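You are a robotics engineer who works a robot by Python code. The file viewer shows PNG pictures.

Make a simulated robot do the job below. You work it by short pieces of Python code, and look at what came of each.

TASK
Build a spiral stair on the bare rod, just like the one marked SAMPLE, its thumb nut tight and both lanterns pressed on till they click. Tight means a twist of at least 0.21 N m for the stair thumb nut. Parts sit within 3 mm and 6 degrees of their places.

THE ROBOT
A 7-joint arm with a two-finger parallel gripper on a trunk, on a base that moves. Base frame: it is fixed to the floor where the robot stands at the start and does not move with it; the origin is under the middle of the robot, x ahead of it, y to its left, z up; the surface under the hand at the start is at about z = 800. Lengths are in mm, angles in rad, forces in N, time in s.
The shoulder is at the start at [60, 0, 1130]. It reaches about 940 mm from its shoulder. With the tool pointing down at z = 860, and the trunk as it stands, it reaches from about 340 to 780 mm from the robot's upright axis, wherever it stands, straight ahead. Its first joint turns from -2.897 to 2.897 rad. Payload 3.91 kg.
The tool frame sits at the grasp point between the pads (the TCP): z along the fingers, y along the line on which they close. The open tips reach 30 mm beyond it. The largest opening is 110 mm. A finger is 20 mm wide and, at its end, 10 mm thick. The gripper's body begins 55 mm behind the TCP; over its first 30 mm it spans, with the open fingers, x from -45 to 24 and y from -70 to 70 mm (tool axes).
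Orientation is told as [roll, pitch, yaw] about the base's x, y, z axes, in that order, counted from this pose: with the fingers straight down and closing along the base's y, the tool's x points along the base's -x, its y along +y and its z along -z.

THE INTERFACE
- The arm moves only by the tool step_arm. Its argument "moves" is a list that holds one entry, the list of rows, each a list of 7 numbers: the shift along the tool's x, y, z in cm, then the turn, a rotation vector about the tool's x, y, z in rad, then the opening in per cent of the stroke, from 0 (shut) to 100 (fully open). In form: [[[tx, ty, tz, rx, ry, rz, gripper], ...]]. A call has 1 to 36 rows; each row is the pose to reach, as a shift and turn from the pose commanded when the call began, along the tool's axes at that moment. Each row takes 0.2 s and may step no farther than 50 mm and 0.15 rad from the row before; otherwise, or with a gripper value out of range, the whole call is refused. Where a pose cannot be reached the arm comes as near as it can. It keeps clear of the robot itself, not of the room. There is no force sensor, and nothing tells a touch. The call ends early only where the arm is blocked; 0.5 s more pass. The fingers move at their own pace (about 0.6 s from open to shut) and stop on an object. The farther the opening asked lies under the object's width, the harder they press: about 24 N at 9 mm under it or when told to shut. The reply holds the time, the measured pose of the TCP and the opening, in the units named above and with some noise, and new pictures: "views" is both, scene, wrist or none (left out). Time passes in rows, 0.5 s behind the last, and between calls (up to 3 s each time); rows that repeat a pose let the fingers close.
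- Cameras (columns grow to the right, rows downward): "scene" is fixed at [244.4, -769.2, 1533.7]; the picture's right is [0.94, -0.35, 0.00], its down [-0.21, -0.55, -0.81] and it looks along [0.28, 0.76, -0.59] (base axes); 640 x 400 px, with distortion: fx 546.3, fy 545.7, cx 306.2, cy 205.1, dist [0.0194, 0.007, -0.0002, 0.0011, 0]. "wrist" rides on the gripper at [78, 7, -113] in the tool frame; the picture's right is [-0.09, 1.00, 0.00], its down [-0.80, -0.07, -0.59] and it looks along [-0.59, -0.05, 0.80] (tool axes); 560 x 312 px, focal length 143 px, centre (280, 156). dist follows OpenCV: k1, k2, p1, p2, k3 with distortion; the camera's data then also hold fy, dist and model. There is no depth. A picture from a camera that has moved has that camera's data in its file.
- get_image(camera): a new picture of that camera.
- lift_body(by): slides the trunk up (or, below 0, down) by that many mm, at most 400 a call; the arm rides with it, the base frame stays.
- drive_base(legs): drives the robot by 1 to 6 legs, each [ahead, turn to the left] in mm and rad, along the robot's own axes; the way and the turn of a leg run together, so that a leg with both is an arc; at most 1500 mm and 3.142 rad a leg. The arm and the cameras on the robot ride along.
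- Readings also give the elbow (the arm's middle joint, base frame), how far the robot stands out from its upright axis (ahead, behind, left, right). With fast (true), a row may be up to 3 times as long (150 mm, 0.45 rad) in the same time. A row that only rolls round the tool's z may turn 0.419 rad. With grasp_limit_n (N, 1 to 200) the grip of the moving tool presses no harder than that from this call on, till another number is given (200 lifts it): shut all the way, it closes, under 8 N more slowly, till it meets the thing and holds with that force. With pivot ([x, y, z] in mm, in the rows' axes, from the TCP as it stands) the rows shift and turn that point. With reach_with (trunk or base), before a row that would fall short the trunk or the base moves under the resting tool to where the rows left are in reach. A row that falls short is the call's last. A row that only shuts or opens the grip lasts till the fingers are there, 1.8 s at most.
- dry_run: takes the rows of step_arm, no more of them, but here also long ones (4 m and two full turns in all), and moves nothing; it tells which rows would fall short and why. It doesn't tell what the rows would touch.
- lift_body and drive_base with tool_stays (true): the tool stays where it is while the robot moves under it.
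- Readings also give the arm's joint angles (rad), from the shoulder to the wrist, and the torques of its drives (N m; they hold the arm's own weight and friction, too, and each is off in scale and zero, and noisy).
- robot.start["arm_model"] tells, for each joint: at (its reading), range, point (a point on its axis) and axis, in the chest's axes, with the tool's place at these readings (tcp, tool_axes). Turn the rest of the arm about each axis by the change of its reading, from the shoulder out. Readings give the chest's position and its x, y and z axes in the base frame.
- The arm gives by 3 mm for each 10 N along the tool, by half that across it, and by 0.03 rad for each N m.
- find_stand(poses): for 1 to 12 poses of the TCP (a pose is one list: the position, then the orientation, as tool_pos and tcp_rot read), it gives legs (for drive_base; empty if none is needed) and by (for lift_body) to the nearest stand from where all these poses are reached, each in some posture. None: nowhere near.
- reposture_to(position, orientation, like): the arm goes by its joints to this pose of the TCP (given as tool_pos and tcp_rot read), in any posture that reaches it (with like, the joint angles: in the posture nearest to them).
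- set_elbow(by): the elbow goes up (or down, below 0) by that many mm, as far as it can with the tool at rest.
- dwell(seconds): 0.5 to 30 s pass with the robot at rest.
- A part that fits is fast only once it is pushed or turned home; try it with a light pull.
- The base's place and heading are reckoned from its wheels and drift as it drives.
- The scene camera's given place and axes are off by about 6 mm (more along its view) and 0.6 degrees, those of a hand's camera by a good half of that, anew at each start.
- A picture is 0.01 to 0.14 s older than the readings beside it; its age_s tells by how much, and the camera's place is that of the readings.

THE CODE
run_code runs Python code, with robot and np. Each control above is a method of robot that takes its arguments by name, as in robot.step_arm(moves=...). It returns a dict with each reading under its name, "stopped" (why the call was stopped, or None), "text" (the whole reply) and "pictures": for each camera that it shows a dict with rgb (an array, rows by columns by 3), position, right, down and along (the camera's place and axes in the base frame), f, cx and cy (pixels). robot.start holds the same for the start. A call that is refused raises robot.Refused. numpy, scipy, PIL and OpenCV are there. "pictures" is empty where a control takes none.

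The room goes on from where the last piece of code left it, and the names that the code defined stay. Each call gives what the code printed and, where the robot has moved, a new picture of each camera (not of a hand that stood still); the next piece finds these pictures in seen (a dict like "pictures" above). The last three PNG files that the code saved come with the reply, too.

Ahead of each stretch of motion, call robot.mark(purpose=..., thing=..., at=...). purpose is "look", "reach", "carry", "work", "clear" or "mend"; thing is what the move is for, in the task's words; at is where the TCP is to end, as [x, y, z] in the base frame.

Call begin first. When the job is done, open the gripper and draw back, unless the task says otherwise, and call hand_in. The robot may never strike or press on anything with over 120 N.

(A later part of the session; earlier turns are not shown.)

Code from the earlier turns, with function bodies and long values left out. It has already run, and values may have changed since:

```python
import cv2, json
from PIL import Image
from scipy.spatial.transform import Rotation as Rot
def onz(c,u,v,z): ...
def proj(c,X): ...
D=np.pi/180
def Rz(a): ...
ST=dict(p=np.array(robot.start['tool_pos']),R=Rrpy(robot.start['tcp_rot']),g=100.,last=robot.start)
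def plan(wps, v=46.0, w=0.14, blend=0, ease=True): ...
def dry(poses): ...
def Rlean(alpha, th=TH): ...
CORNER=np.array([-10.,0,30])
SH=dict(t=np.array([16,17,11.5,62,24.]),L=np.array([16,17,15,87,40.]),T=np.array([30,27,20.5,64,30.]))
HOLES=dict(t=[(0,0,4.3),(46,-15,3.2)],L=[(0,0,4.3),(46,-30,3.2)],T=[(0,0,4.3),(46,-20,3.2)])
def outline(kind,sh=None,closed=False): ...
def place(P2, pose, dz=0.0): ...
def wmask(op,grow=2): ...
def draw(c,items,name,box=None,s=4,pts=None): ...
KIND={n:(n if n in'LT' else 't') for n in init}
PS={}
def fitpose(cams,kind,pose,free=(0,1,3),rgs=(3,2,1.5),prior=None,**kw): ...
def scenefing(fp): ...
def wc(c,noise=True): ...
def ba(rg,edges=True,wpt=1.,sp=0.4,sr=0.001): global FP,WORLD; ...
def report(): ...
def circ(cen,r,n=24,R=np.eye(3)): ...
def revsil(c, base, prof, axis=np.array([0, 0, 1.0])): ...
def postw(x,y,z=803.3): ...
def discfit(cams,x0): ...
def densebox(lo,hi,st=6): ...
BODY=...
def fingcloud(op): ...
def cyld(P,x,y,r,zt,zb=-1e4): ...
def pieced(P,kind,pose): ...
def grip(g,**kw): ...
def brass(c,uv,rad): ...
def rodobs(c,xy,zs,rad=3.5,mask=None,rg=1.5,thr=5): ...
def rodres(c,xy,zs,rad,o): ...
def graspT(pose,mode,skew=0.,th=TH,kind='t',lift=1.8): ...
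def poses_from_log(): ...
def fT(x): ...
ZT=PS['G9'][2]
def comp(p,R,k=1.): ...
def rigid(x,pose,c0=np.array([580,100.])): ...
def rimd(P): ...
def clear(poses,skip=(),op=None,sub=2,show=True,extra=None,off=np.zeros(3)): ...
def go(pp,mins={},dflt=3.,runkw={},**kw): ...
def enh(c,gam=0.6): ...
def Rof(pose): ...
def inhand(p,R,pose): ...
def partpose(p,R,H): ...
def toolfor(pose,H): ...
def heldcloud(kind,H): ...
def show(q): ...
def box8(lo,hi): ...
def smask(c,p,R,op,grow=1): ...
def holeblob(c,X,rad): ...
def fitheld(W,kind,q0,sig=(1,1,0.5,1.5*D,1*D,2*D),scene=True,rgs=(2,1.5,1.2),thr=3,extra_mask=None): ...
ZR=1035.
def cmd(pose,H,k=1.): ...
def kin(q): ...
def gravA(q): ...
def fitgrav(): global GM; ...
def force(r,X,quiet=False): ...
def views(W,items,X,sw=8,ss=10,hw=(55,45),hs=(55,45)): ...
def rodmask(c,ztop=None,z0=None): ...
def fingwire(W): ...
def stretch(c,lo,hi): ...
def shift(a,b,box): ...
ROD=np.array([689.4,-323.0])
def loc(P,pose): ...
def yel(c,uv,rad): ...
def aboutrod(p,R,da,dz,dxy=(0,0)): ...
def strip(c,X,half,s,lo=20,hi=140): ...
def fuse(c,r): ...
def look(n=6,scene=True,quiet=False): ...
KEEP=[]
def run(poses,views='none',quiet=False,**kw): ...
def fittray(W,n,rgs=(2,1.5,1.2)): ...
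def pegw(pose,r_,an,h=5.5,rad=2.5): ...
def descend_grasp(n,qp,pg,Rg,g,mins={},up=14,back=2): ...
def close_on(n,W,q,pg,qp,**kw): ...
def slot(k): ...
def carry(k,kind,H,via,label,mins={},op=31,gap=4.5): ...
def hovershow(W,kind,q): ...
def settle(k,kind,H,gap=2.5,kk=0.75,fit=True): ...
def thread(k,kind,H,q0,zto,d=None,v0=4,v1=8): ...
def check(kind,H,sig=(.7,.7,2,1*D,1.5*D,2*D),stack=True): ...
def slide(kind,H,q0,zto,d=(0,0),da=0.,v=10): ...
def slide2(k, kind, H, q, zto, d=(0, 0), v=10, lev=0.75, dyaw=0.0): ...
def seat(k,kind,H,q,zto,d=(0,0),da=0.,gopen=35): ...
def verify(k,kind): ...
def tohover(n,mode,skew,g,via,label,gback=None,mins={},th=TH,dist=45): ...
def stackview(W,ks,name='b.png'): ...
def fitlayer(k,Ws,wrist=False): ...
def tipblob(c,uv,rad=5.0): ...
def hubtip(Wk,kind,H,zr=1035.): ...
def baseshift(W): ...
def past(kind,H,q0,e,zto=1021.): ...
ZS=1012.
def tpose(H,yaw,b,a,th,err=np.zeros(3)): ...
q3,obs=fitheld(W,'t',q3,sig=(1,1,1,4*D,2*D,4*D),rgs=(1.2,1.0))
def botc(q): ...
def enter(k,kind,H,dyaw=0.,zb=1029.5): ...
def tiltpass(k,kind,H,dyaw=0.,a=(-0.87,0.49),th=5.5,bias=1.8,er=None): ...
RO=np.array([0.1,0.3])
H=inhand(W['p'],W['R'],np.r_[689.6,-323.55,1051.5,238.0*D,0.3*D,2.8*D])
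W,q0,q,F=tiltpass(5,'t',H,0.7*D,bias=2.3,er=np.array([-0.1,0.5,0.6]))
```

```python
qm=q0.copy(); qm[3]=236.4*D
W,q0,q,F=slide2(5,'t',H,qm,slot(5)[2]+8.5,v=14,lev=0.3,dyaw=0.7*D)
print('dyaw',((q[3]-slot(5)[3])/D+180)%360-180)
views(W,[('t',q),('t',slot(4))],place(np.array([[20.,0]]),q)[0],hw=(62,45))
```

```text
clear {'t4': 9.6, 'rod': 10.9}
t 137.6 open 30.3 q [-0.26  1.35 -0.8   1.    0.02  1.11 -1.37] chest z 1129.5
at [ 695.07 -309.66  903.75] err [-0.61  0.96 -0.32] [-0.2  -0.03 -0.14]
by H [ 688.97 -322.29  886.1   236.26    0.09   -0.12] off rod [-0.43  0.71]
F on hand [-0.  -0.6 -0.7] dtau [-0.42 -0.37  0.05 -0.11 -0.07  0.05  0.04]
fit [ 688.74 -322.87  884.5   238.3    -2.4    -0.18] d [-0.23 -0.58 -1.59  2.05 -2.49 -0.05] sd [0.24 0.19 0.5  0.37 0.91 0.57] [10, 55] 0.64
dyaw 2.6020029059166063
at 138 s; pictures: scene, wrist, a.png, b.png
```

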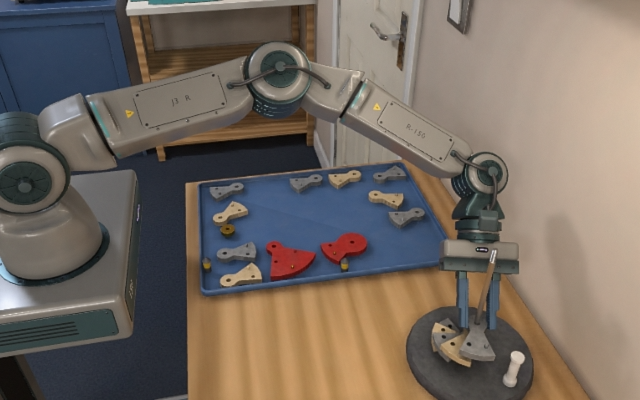

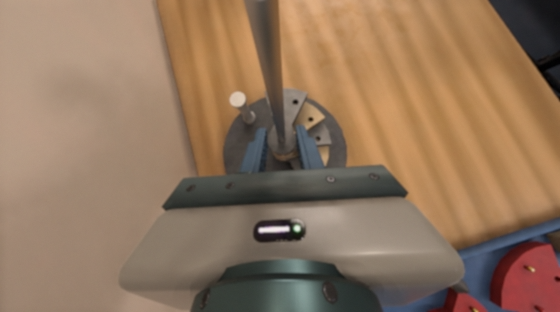

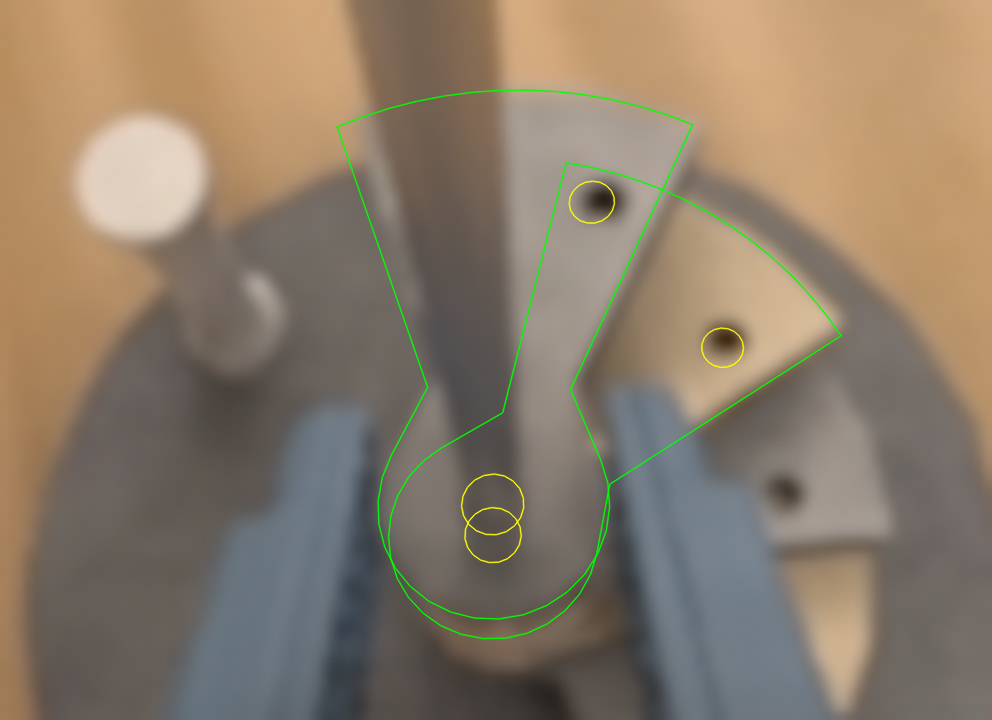

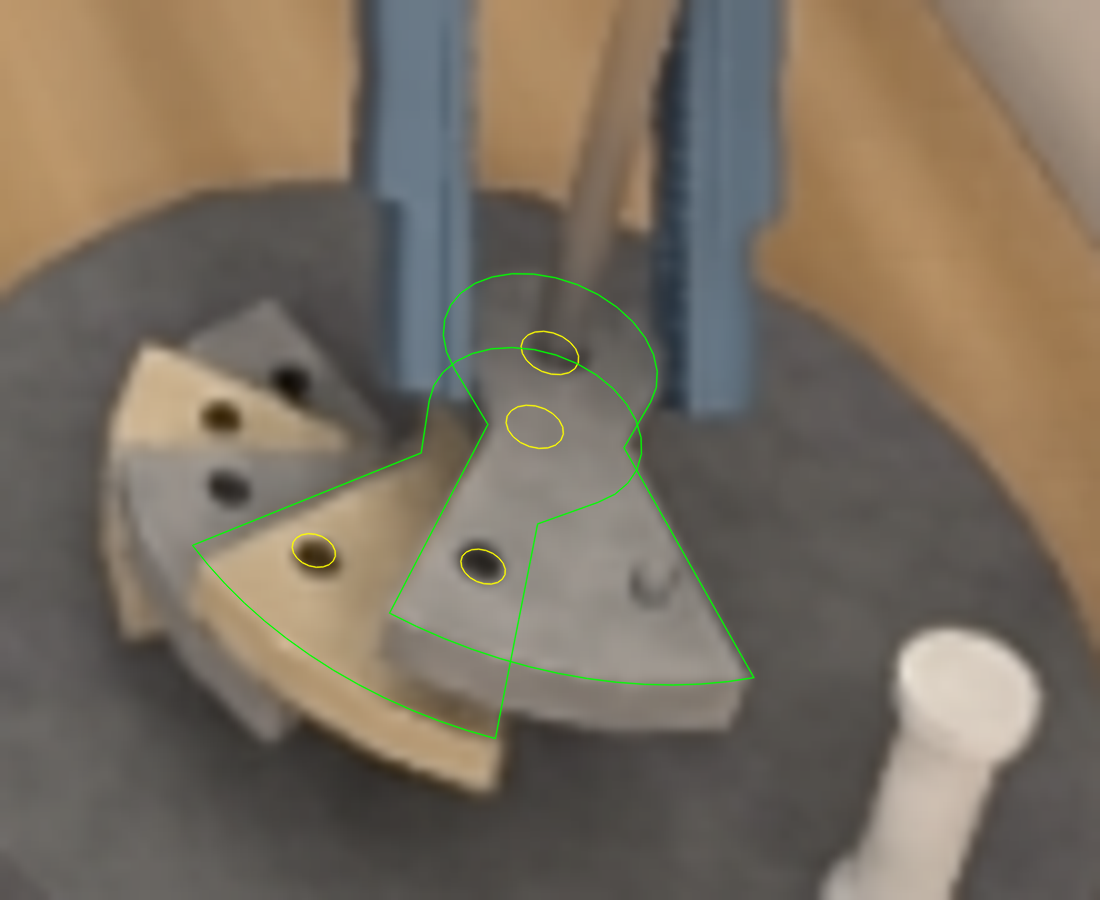

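```python
def kindof(k): return 't' if k not in(6,16) else 'L' if k==6 else 'T'
HOLES['T'][1]=(46,-21,3.2)
def holedev(W,k,z=None,cams='ws'):
    s=slot(k); z=s[2] if z is None else z; an=s[3]+HOLES[kindof(k)][1][1]*D; X=np.r_[ROD+46*np.array([np.cos(an),np.sin(an)]),z]; out=[]
    for c,rad in ([(wc(W),3.8)] if 'w' in cams else [])+([(wc(W['scene']),3.0)] if 's' in cams else []):
        P=onz(c,*holeblob(c,X,rad),z); d=P[:2]-ROD; out+=[((np.arctan2(d[1],d[0])-an)/D+180)%360-180,np.hypot(*d)]
    print('hole',k,'dev,r (wrist; scene)',np.round(out,2)); return out
holedev(W,5,q0[2]); holedev(W,4,slot(4)[2]-0.7); holedev(W,3,slot(3)[2]-0.3); holedev(W,2,cams='s');holedev(W,1,cams='s');
```

```text
hole 5 dev,r (wrist; scene) [-0.17 46.67  1.28 46.51]
hole 4 dev,r (wrist; scene) [ 0.87 47.67  1.35 46.24]
hole 3 dev,r (wrist; scene) [ 1.88 47.99  0.95 46.07]
hole 2 dev,r (wrist; scene) [ 0.02 46.45]
hole 1 dev,r (wrist; scene) [ 0.32 46.26]
at 138 s; pictures: none, as the robot has not moved
```

```python
W,q=seat(5,'t',H,q0,slot(5)[2]-0.6,da=0.2*D,gopen=35)
holedev(W,5,slot(5)[2]-0.5);
```

```text
t 138.6 open 30.3 q [-0.26  1.36 -0.8   1.    0.02  1.09 -1.37] chest z 1129.6
at [ 695.52 -309.72  898.39] err [-0.12  0.88  1.71] [-0.28 -0.07  0.14]
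by H [ 689.54 -322.42  880.74  236.74    0.16   -0.16]
F on hand [ 0.  -0.2  1.7] dtau [-0.02  0.35  0.83  0.47  0.29 -0.07 -0.03]
t 139.1 open 38.4 q [-0.26  1.36 -0.8   1.    0.02  1.09 -1.37] chest z 1129.5
at [ 695.61 -309.68  897.73] err [-0.03  0.92  1.05] [ 0.2  -0.27  0.15]
fit [ 688.33 -323.25  880.47  237.32    0.82    1.79] d [-1.07 -0.25  0.17  1.62  0.82  2.79] sd [0.14 0.13 0.37 0.22 0.72 0.43] [33, 66] 0.77
SEAT: hub dz 1.17 hole dz -0.39 dyaw 1.62
hole 5 dev,r (wrist; scene) [ 0.55 47.53  1.28 46.34]
at 139 s; pictures: scene, wrist, a.png, b.png
```

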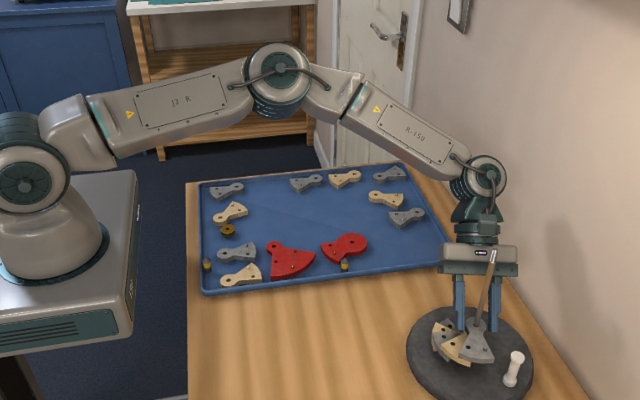

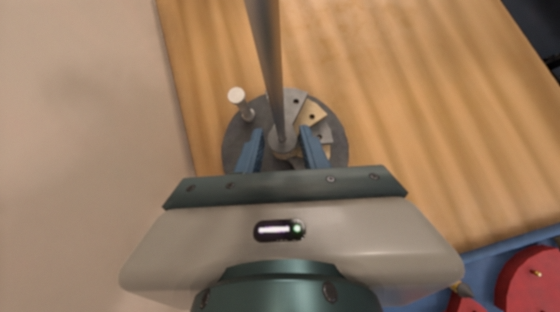

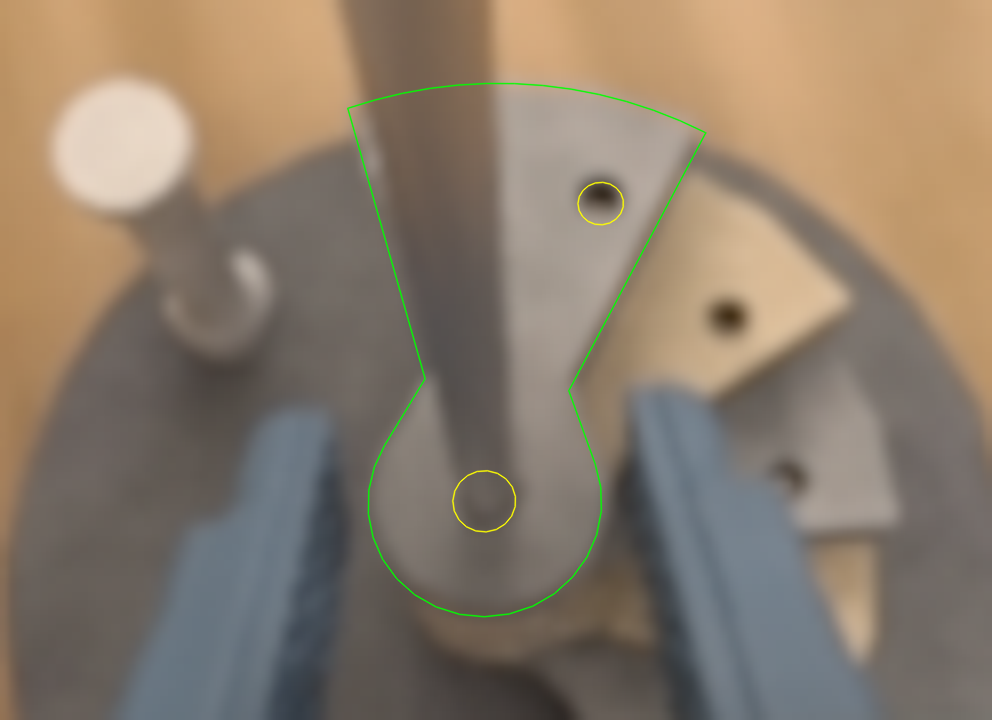

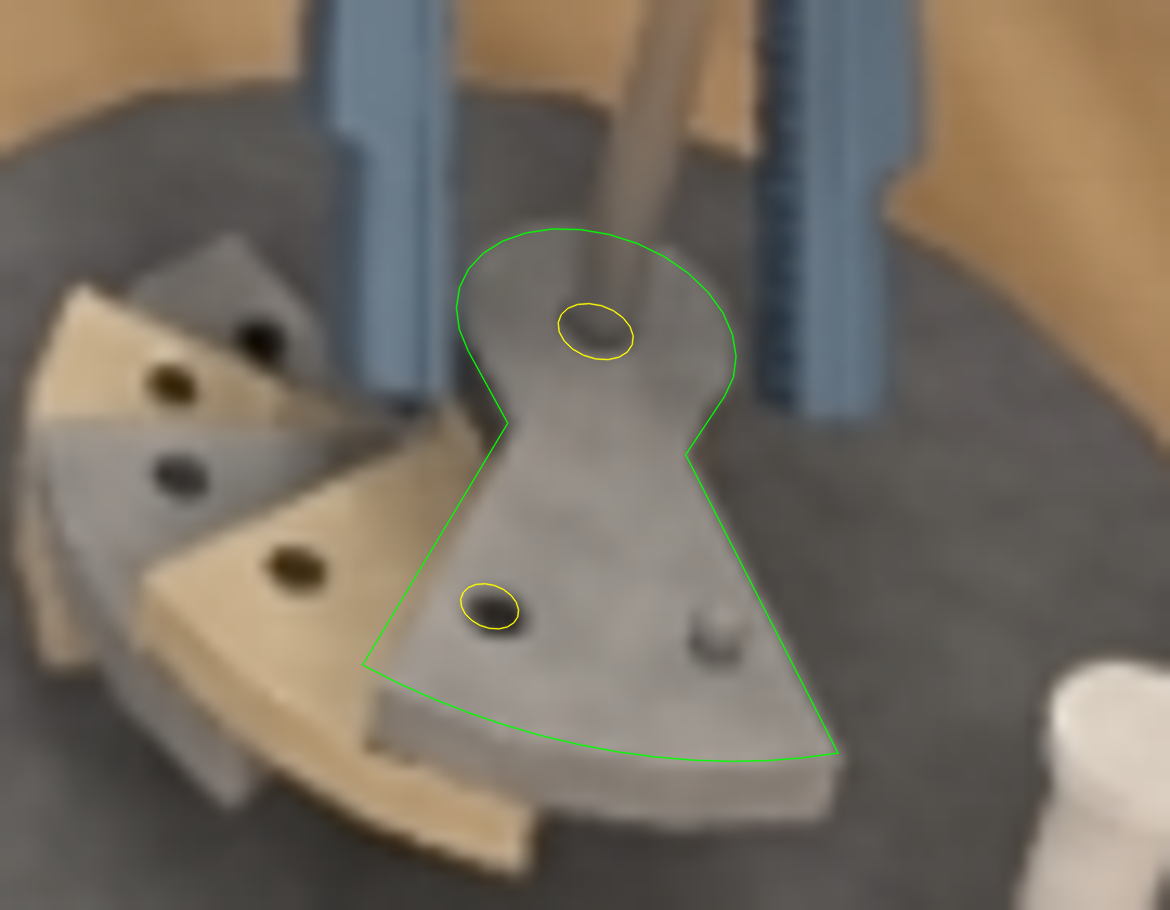

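```python
PS['t5']=slot(5); KIND['t5']='t'
import matplotlib; matplotlib.use('Agg')
```

```text
Traceback (most recent call last):
  File "code112", line 2, in <module>
    import matplotlib; matplotlib.use('Agg')
    ^^^^^^^^^^^^^^^^^
ModuleNotFoundError: No module named 'matplotlib'
at 139 s; pictures: none, as the robot has not moved
```

```python
PS['t5']=slot(5); KIND['t5']='t'
def radprof(Wk,pose,R0_,angs,chan):
    c=wc(Wk); im=c['rgb'].astype(float)@np.array(chan); out=[]
    from scipy.ndimage import map_coordinates
    rs=np.linspace(R0_-3.5,R0_+3.5,29)
    for a in angs:
        uv=proj(c,place(np.c_[rs*np.cos(a*D),rs*np.sin(a*D)],pose)); v=map_coordinates(im,[uv[:,1]-.5,uv[:,0]-.5],order=3)
        g=np.abs(np.gradient(v)); w=np.clip(g-0.6*g.max(),0,None); out.append((w*rs).sum()/w.sum())
    return np.array(out)
idx=[i for i,k in enumerate(KEEP) if np.linalg.norm(k['p']-[650,66,834.6])<3]; print(idx)
Wk=KEEP[idx[0]]; qT=fittray(Wk,'T')
angs=np.arange(45,316,2.5); pr=radprof(Wk,qT,30,angs,[1,-0.5,-0.5])
def harm(angs,pr,ns):
    for n in ns:
        A=np.c_[np.ones(len(angs)),np.cos(angs*D),np.sin(angs*D),np.cos(2*angs*D),np.sin(2*angs*D),np.cos(n*angs*D),np.sin(n*angs*D)]; co=np.linalg.lstsq(A,pr,rcond=None)[0]
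        print(n,'amp',np.hypot(*co[-2:]).round(3),'vertex at',(np.arctan2(co[-1],co[-2])/n/D).round(1),end=' | ')
    print()
harm(angs,pr,(8,10,12,14,16,18,20,24))
qG=fittray(Wk,'G7') if 'G7' in PS else fitpose([(wc(Wk),wmask(Wk['op']))],'t',np.r_[639.88,59.11,ZT,197.35*D])[0]
a2=np.arange(-22,22.1,2); print(np.c_[a2,radprof(Wk,qG,62,a2,[1,0,-0.3])].round(2).T)
a3=np.arange(-27,27.1,2); print(np.c_[a3,radprof(Wk,qT,64,a3,[1,-.5,-.5])].round(2).T)
for i,k in enumerate(KEEP):
    if k['p'][2]<900 and k['op']>45 and k['p'][1]>0:
        for n in ('G11','B12','G13','B14','B2','G3','G1','G6','B5'):
            pass
print([ (i,round(k['op'],1)) for i,k in enumerate(KEEP) if 25<k['op']<33])
```

```text
[45, 46, 47]
T [625.77  -8.85 815.59 192.17] moved [ 0.43  0.36  0.   -0.01] 0.3 84
8 amp 0.176 vertex at -1.6 | 10 amp 0.04 vertex at 13.3 | 12 amp 0.104 vertex at -14.8 | 14 amp 0.102 vertex at 0.6 | 16 amp 0.067 vertex at -10.0 | 18 amp 0.02 vertex at -7.3 | 20 amp 0.055 vertex at 8.4 | 24 amp 0.039 vertex at -0.8 | 
[[-22.   -20.   -18.   -16.   -14.   -12.   -10.    -8.    -6.    -4.    -2.     0.     2.     4.     6.     8.    10.    12.    14.    16.    18.    20.
   22.  ]
 [ 62.06  62.03  61.61  61.78  61.75  61.71  62.28  62.36  62.03  61.89  61.99  61.77  61.76  61.8   61.97  62.42  62.2   61.98  62.08  62.02  61.95  62.22
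   62.39]]
[[-27.   -25.   -23.   -21.   -19.   -17.   -15.   -13.   -11.    -9.    -7.    -5.    -3.    -1.     1.     3.     5.     7.     9.    11.    13.    15.
   17.    19.    21.    23.    25.    27.  ]
 [ 64.36  64.27  64.22  64.15  64.08  64.05  64.07  64.17  64.25  64.24  64.15  64.02  64.02  64.04  63.99  64.01  64.04  64.01  64.03  64.03  64.03  64.02
   63.99  64.09  64.05  64.    63.96  64.04]]
[(2, 30.7), (3, 30.6), (4, 30.6), (5, 30.5), (6, 30.5), (7, 30.6), (46, 30.3), (47, 30.3), (48, 30.3), (49, 30.3), (50, 30.3), (51, 30.3), (52, 30.3), (53, 30.3)]
at 139 s; pictures: none, as the robot has not moved
```

```python
robot.mark(purpose='clear',thing='fifth tread',at=list(map(float,ST['p']-45*ST['R'][:,2])))
for sk in (-7.5,7.5):
    pg,Rg=graspT(PS['L'],'Bk',sk); sv=dict(ST); ST.update(p=pg,R=Rg,g=35); clear([(pg,Rg,35)]); ST.update(sv)
W,qp=tohover('L','Bk',-7.5,40,[([650,-170,955],Rlean(75),40),([500,20,915],Rlean(97),40)],'red landing')
q5,dev=fitlayer(5,[W]); stackview(W,[4,5]); holedev(W,5,slot(5)[2]-0.5,'s');
```

```text
clear {'floor': 1.8, 'L': 2.7, 'G13': 5.7}
clear {'floor': 1.8, 'L': 2.7, 'G13': 6.6}
clear {'t5': 3.1, 't4': 5.3, 'rod': 15.0, 't3': 16.6}
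t 142.5 open 43.3 q [-1.36  1.03 -0.77  2.15 -0.02  0.48 -1.11] chest z 1131.6
at [473.17  54.31 874.52] err [ 0.53 -1.15  0.45] [-0.03  0.1  -0.05]
L [475.86  36.48 815.59 288.61] moved [ 0.36 -1.21  0.    1.97] 0.18 39
layer 5 hub off [-0.3 -0.6] dyaw 0.9 peg r 46.67 peg dev 0.78 0.37 70
scene: layer 5 dz -0.7 dyaw 1.13 0.38 70
hole 5 dev,r (wrist; scene) [ 1.26 46.37]
at 143 s; pictures: scene, wrist, a.png, b.png
```

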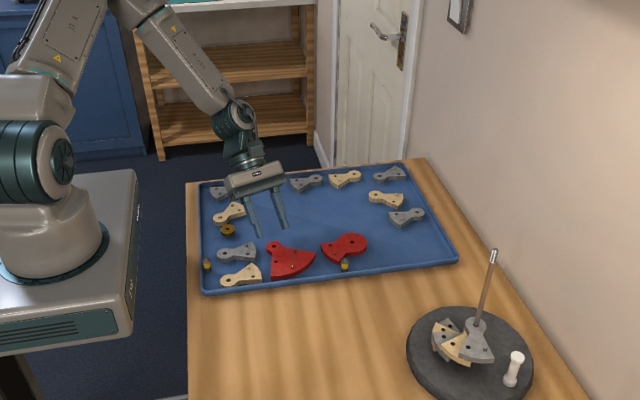

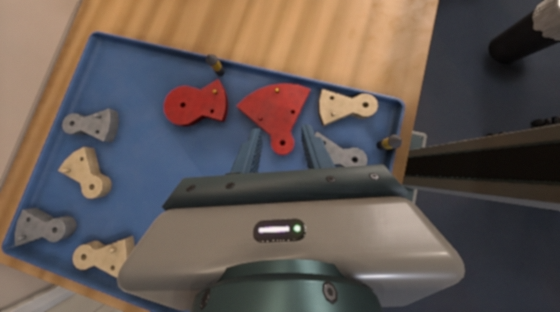

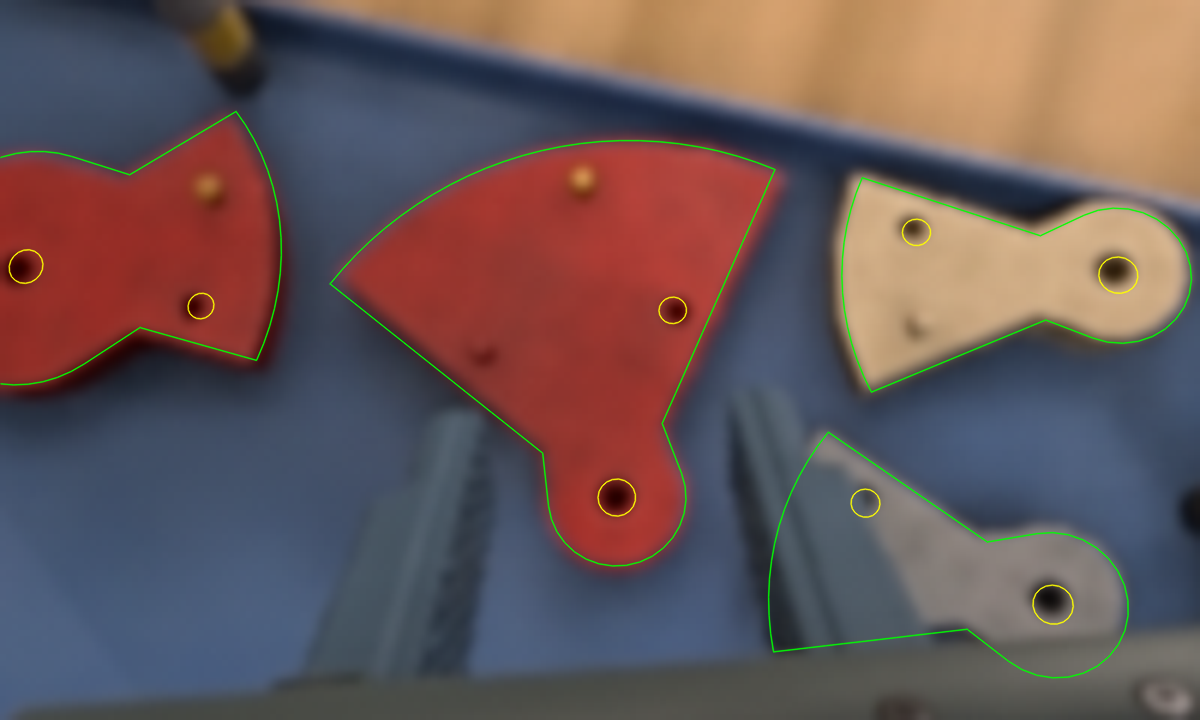

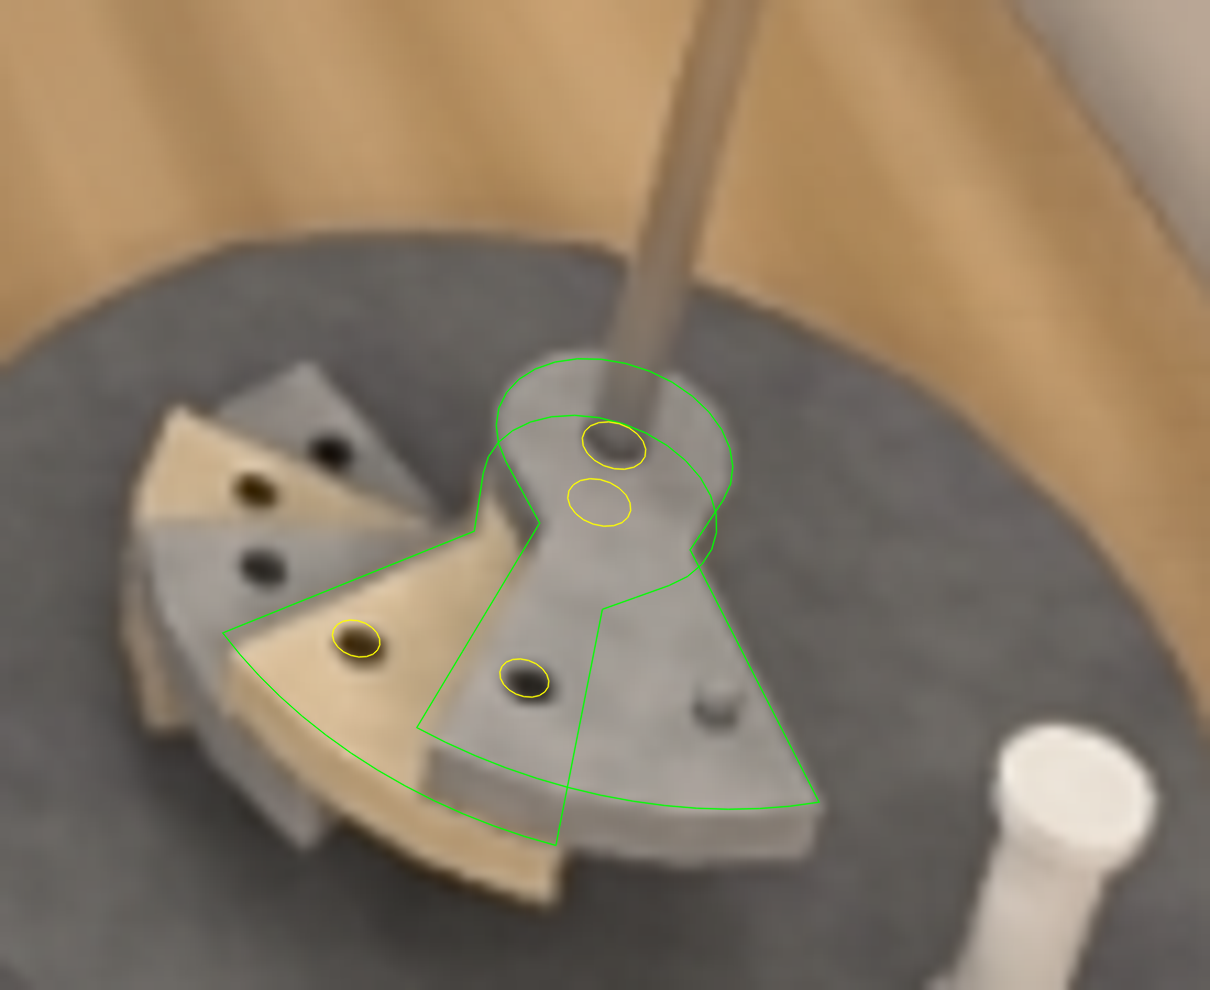

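```python
def byholes(W,kind,q):
    c=wc(W); r_,an,_=HOLES[kind][1]; X=place(np.array([[0,0],[r_*np.cos(an*D),r_*np.sin(an*D)]]),q)
    s=np.linalg.norm(proj(c,X[0]+[1,0,0])-proj(c,X[0]))
    A=onz(c,*holeblob(c,X[0],4.35*s+1.2),X[0,2]); B=onz(c,*holeblob(c,X[1],3.2*s+1.2),X[1,2]); d=B-A
    yw=np.arctan2(d[1],d[0])-an*D; yw=q[3]+((yw-q[3]+np.pi)%(2*np.pi)-np.pi); print('by holes',A.round(2),round(yw/D,2),'r',np.hypot(*d[:2]).round(2)); return np.r_[A[:2],q[2],yw]
qh=byholes(W,'L',qp); qp=(qp+qh)/2
pg,Rg=graspT(qp,'Bk',-7.5,lift=1.5)
W,q=descend_grasp('L',qp,pg,Rg,35); byholes(W,'L',q)
W,q,H=close_on('L',W,q,pg,qp); qh=byholes(W,'L',q)
views(W,[('L',np.r_[q[:2],ZT,q[3]])],place(np.array([[35.,0]]),q)[0],hw=(62,55))
```

```text
by holes [476.09  36.34 815.59] -73.13 r 45.99
clear {'floor': 1.4, 'L': 2.7, 'G13': 6.4}
t 143.7 open 38.5 q [-1.32  1.13 -0.71  2.12 -0.    0.41 -1.08] chest z 1131.7
at [472.79  51.   833.91] err [-0.4   1.    0.29] [-0.07  0.12 -0.14]
off target [-0.93  2.15 -0.16]
L [475.64  36.33 815.59 286.93] moved [-0.33 -0.08  0.   -0.81] 0.23 35
by holes [475.75  36.18 815.59] -73.37 r 46.05
centre by [0.2  0.04 0.16]
t 144.4 open 31.1 q [-1.32  1.13 -0.71  2.12 -0.    0.41 -1.08] chest z 1131.5
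at [474.22  50.73 833.43] err [ 0.83  0.69 -0.35] [-0.16  0.1  -0.2 ]
fit [476.12  36.14 815.61 286.93  -0.06  -0.06] d [ 0.47 -0.19  0.03  0.   -0.06 -0.06] sd [0.3  0.27 0.2  1.   0.18 0.19] [27] 0.42
H [-1.07  0.69 23.09] corner z 804.47
by holes [476.52  35.77 815.61] -72.64 r 45.8
at 144 s; pictures: scene, wrist, a.png, b.png
```

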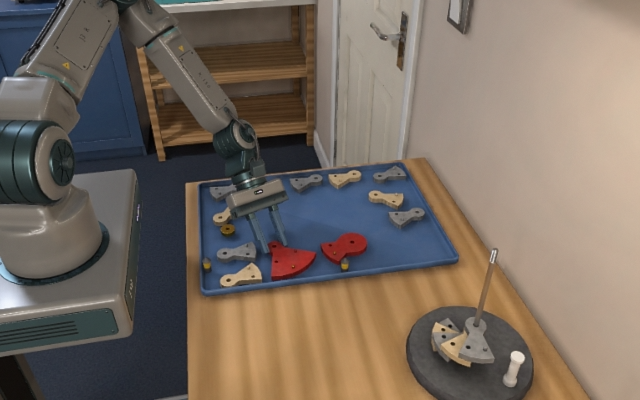

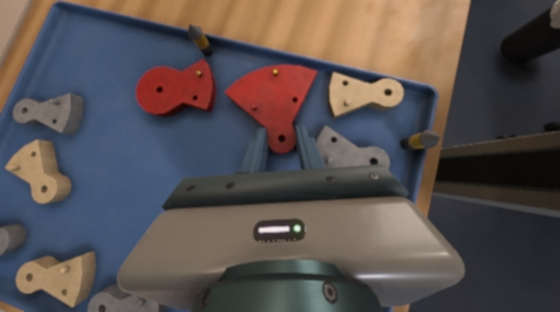

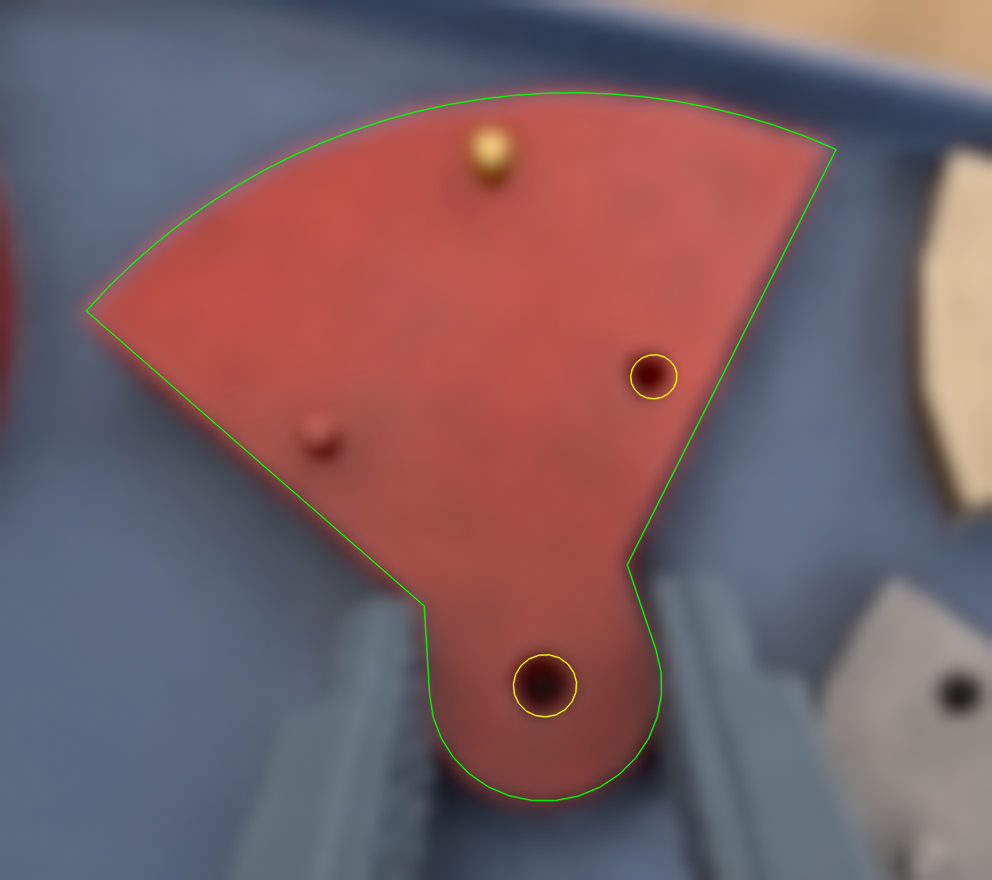

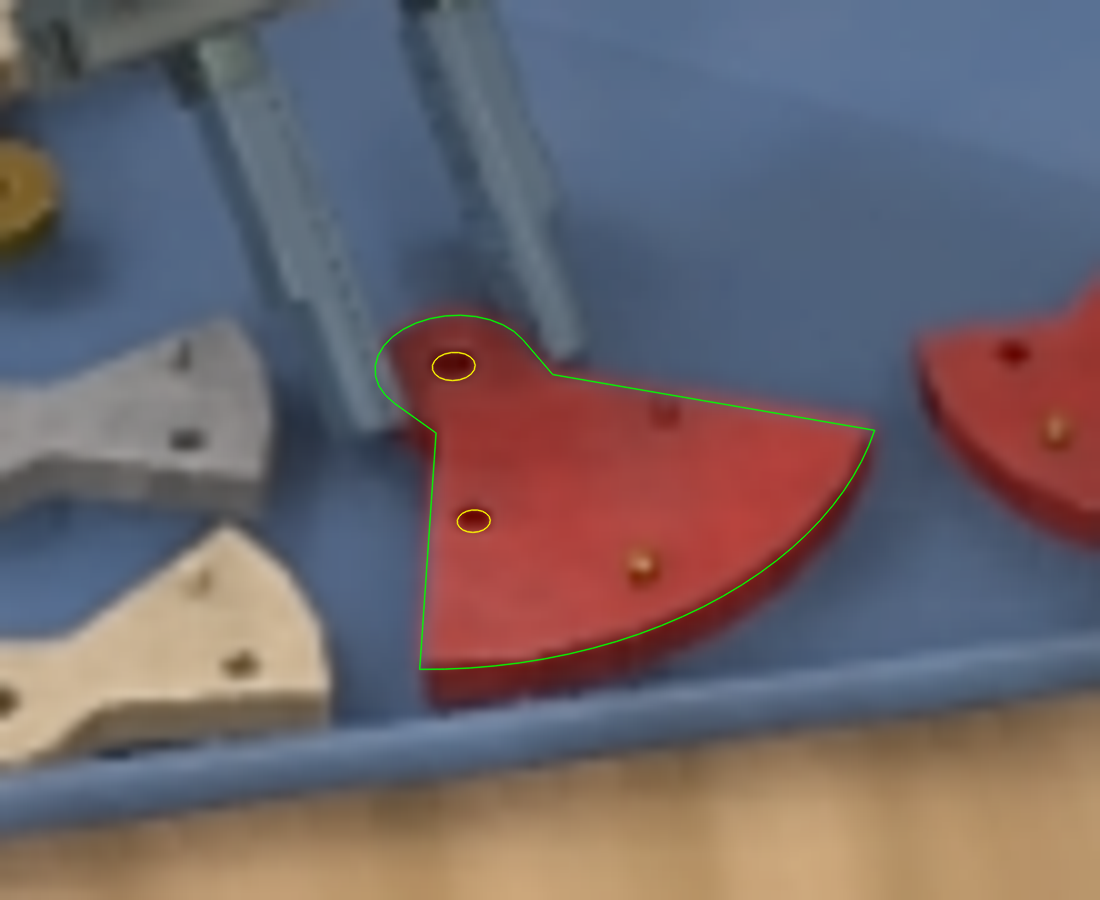

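```python
q[3]=287.2*D; H=inhand(W['p'],W['R'],np.r_[476.3,35.95,ZT,q[3]]); PS.pop('L')
robot.mark(purpose='carry',thing='red landing',at=list(map(float,toolfor(slot(6),H)[0])))
r=run(plan([(ST['p']+[0,0,24],ST['R'],0,14)]))
W=look(); q0=partpose(W['p'],W['R'],H); print('by H',show(q0)); q,obs=fitheld(W,'L',q0,sig=(1,1,0.7,2*D,2*D,4*D),rgs=(3,2,1.5,1.2))
views(W,[('L',q)],place(np.array([[35.,0]]),q)[0],hw=(62,55))
```

```text
t 145.4 open 0.0 q [-1.34  1.07 -0.74  2.15 -0.03  0.44 -1.09] chest z 1131.6
at [473.31  51.01 858.35] err [-0.08  0.98  0.56] [-0.03  0.2  -0.15]
by H [475.36  36.28 840.47 287.25  -0.06   0.16]
fit [475.23  35.93 840.95 287.93   1.32  -0.75] d [-0.14 -0.35  0.49  0.69  1.38 -0.91] sd [0.26 0.29 0.63 0.34 0.56 0.52] [9, 35] 0.65
at 145 s; pictures: scene, wrist, a.png, b.png
```

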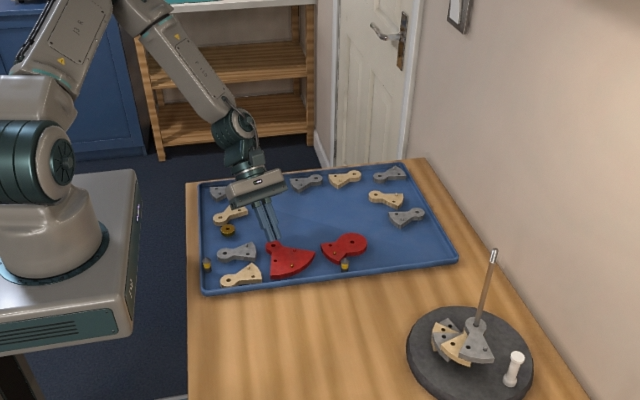

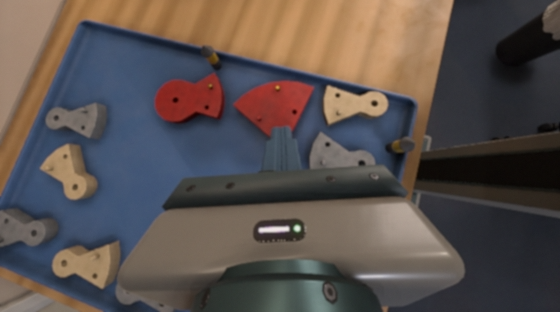

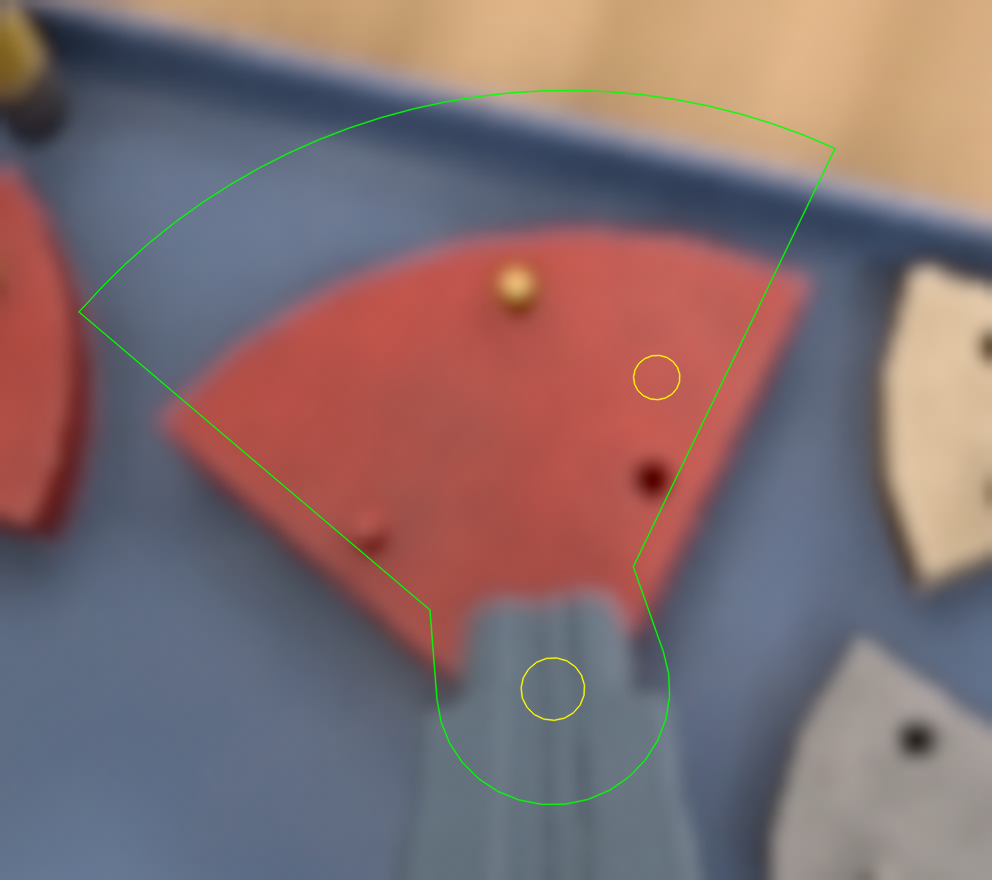

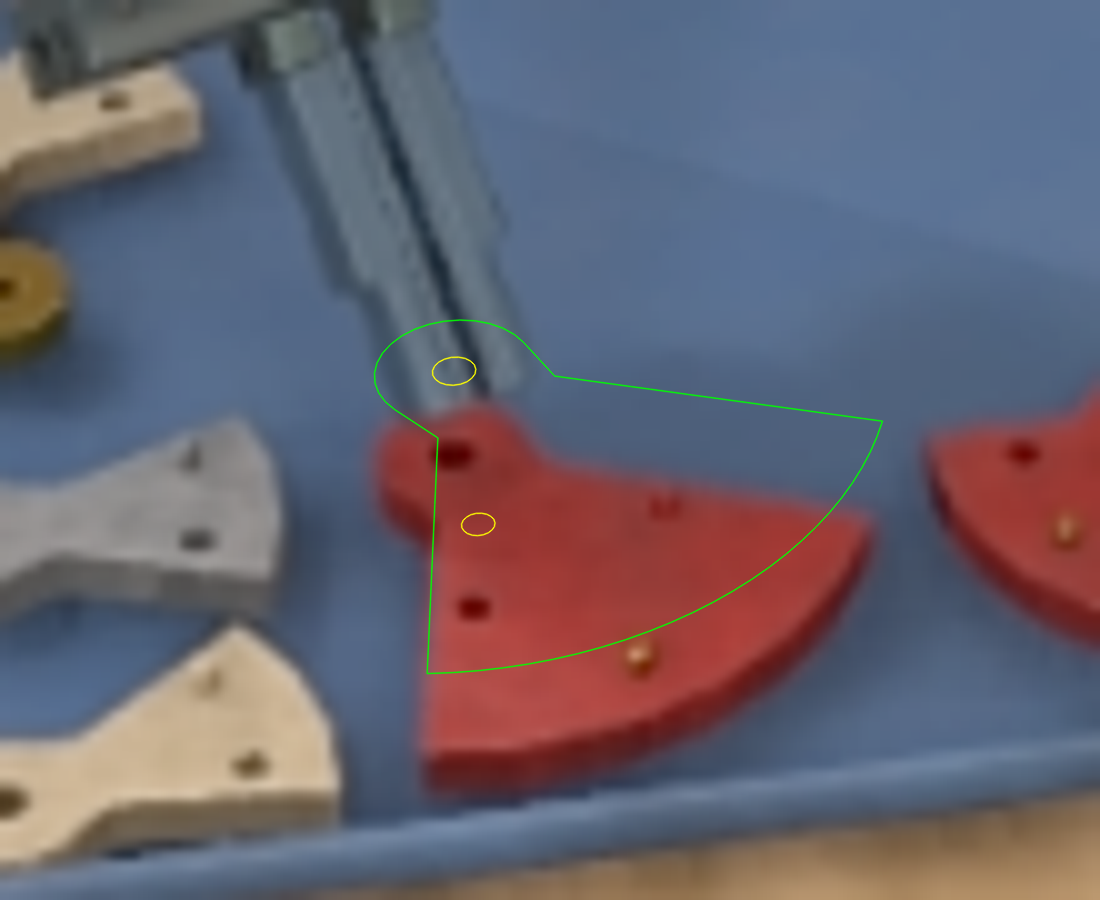

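```python
print(SH)
qL=byholes(KEEP[-3],'L',np.r_[475.7,36.2,ZT,286.8*D])
a3=np.arange(-36,36.1,2); print(np.c_[a3,radprof(KEEP[-3],qL,86.4,a3,[1,-.5,-.5])].round(1).T)
from scipy.ndimage import map_coordinates
def topview(Wk,pose,box=(-25,100,-65,65),s=8,name='a.png',kind='L'):
    c=wc(Wk); X,Y=np.meshgrid(np.arange(box[0],box[1],1/s),np.arange(box[3],box[2],-1/s)); uv=proj(c,place(np.c_[X.ravel(),Y.ravel()],pose))
    im=np.stack([map_coordinates(c['rgb'][...,i],[uv[:,1]-.5,uv[:,0]-.5],order=3) for i in range(3)],1).reshape(*X.shape,3); im=np.ascontiguousarray(np.clip(255*(im.clip(0)/255)**0.75,0,255).astype(np.uint8))
    P=outline(kind,closed=True)[0]; cv2.polylines(im,[np.round(np.c_[(P[:,0]-box[0])*s,(box[3]-P[:,1])*s]*16).astype(np.int32)],True,(0,255,0),1,cv2.LINE_AA,4)
    Image.fromarray(im).save(name)
topview(KEEP[-3],qL)
P=outline('L',closed=True)[0]; x,y=P.T; cr=x*np.roll(y,-1)-np.roll(x,-1)*y; print('area',cr.sum()/2,'com',((x+np.roll(x,-1))*cr).sum()/3/cr.sum())
for z0 in range(-55,-300,-15):
    m=(BODY[:,2]<=z0)&(BODY[:,2]>z0-15)
    if m.any(): print(z0,BODY[m,:2].min(0).round(),BODY[m,:2].max(0).round())
qn=fitpose([(wc(W),wmask(W['op']))],'L',qL,thr=3)[0]; print(show(qn))
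```

```text
{'t': array([15.97740045, 16.63907137, 10.00897466, 61.8479259 , 24.59284754]), 'L': array([15.77094282, 14.26846674, 14.17909511, 86.41102198, 39.06734505]), 'T': array([29.82309991, 27.5490704 , 19.66196871, 63.96896914, 29.92214074])}
by holes [475.75  36.18 815.59] 286.63 r 46.05
[[-36.  -34.  -32.  -30.  -28.  -26.  -24.  -22.  -20.  -18.  -16.  -14.  -12.  -10.   -8.   -6.   -4.   -2.    0.    2.    4.    6.    8.   10.   12.   14.
   16.   18.   20.   22.   24.   26.   28.   30.   32.   34.   36. ]
 [ 86.3  86.3  86.3  86.5  86.6  86.6  86.5  86.4  86.1  86.1  86.3  86.4  86.5  86.4  86.1  86.   86.1  86.1  86.2  86.2  85.9  85.8  85.7  85.9  86.   86.1
   86.   85.8  85.8  85.9  85.9  86.2  86.1  85.8  85.7  85.7  86.1]]
area 5877.429590429206 com 46.63675029059017
-55 [-45. -70.] [24. 70.]
-70 [-45. -62.] [24. 62.]
-85 [-45. -62.] [24. 62.]
-100 [-45. -62.] [106.  62.]
-115 [-38. -38.] [106.  38.]
-130 [-38. -38.] [106.  38.]
-145 [-62. -62.] [62. 62.]
-160 [-62. -62.] [62. 62.]
-175 [-62. -62.] [62. 62.]
-190 [-62. -62.] [62. 62.]
-205 [-62. -62.] [62. 62.]
-220 [-62. -62.] [62. 62.]
-235 [-62. -62.] [62. 62.]
-250 [-62. -62.] [62. 62.]
[474.25  39.8  815.59 289.69]
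at 145 s; pictures: a.png
```

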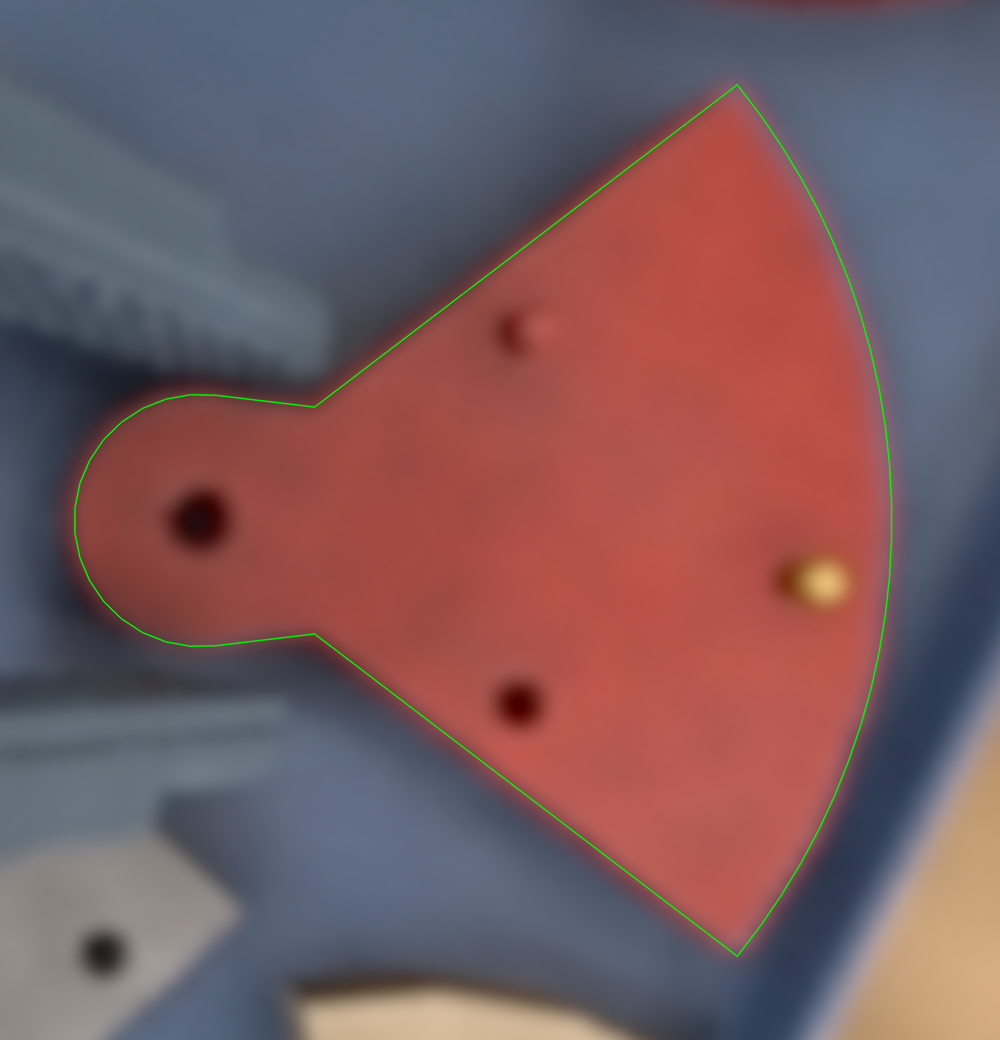

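```python
qn=byholes(W,'L',qn) if False else qn
cs=wc(W['scene']); qs=fitpose([(cs,smask(cs,W['p'],W['R'],W['op']))],'L',np.r_[475,37.5,ZT,288*D],thr=3)[0]; print('scene',show(qs))
PS['L']=np.r_[qs[:2],ZT,qs[3]]; KIND['L']='L'
def graspL(q,th=6*D,lift=1.3):
    R=Rlean(q[3]/D-46,th); mid=place(np.array([[45.6,13.1]]),q)[0]   # middle of the two contacts; they are at the pads' +x edge
    zc=q[2]-12+lift; e=R@np.array([10,0,26.]); c=R@CORNER
    return np.r_[mid[:2]-e[:2],zc-c[2]],R
pg,Rg=graspL(PS['L']); Hh=inhand(pg,Rg,PS['L']); print(pg,Hh[1])
sv=dict(ST); ST.update(p=pg+[0,0,30],R=Rg,g=84); clear([(pg,Rg,84)],sub=4)
ps,Rs=toolfor(slot(6),Hh); ph,_=toolfor(np.r_[ROD,1055,slot(6)[3]],Hh); ST.update(p=ph,R=Rs,g=75); clear([((ph+ps)/2,Rs,75),(ps,Rs,75),(ps,Rs,84)],sub=6); ST.update(sv)
pre=pg+[0,0,38]; dl=185*D; Rm=Rg@Rz(-dl)
pp=plan([(pre+[0,0,6],Rm,84)],blend=0.5); n=9
pp+=[(pre+[0,0,6],Rg@Rz(-dl*(1-s)),84) for s in np.interp(np.arange(1,n+2),[0,1,n,n+1],[0,0.07,0.93,1])]
print(len(pp),dry(pp)); clear(pp)
print(dry(pp+[(pg,Rg,84),(pg+[0,0,150],Rg,0),(ph,Rs,0),(ps,Rs,0)]))
```

```text
scene [475.08  40.33 815.59 287.22]
[494.99512335 -10.44036629 835.76902283] [ 32.61527284 -41.90191955  23.72010707]
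clear {'floor': 1.3, 'L': 4.2, 'T': 12.7, 'G13': 14.7}
clear {'t5': 1.3, 't4': 7.3, 'rod': 12.8, 'post': 14.9}
19 every row is in reach
clear {'L': 13.5}
every row is in reach
at 145 s; pictures: scene, wrist
```

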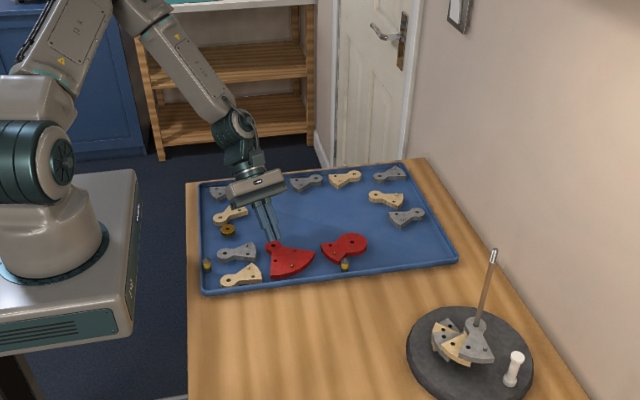

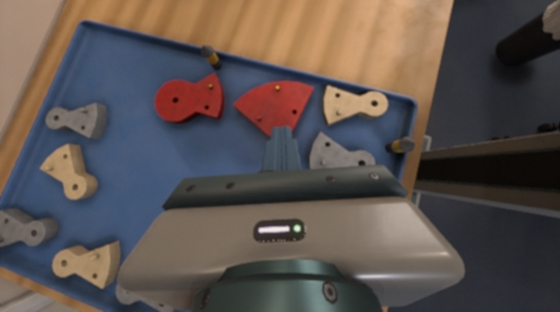

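```python
robot.mark(purpose='mend',thing='red landing, gripped anew near its centre of weight',at=list(map(float,pg)))
r=run(pp); W=look(); qp=fittray(W,'L'); qh=byholes(W,'L',qp)
draw(wc(W),[(KIND[k],PS[k]) for k in PS if k!='L']+[('L',qp)],'a.png',(180,40,380,180),6)
```

```text
t 149.6 open 92.9 q [-0.64  0.74 -0.6   2.26  1.24  0.51  0.92] chest z 1131.3
at [495.15  -9.32 880.2 ] err [0.15 1.12 0.43] [ 0.25 -0.07 -0.32]
L [474.93  40.58 815.59 287.04] moved [-0.14  0.25  0.   -0.19] 0.12 58
by holes [475.19  40.6  815.59] 287.13 r 46.12
at 150 s; pictures: scene, wrist, a.png
```

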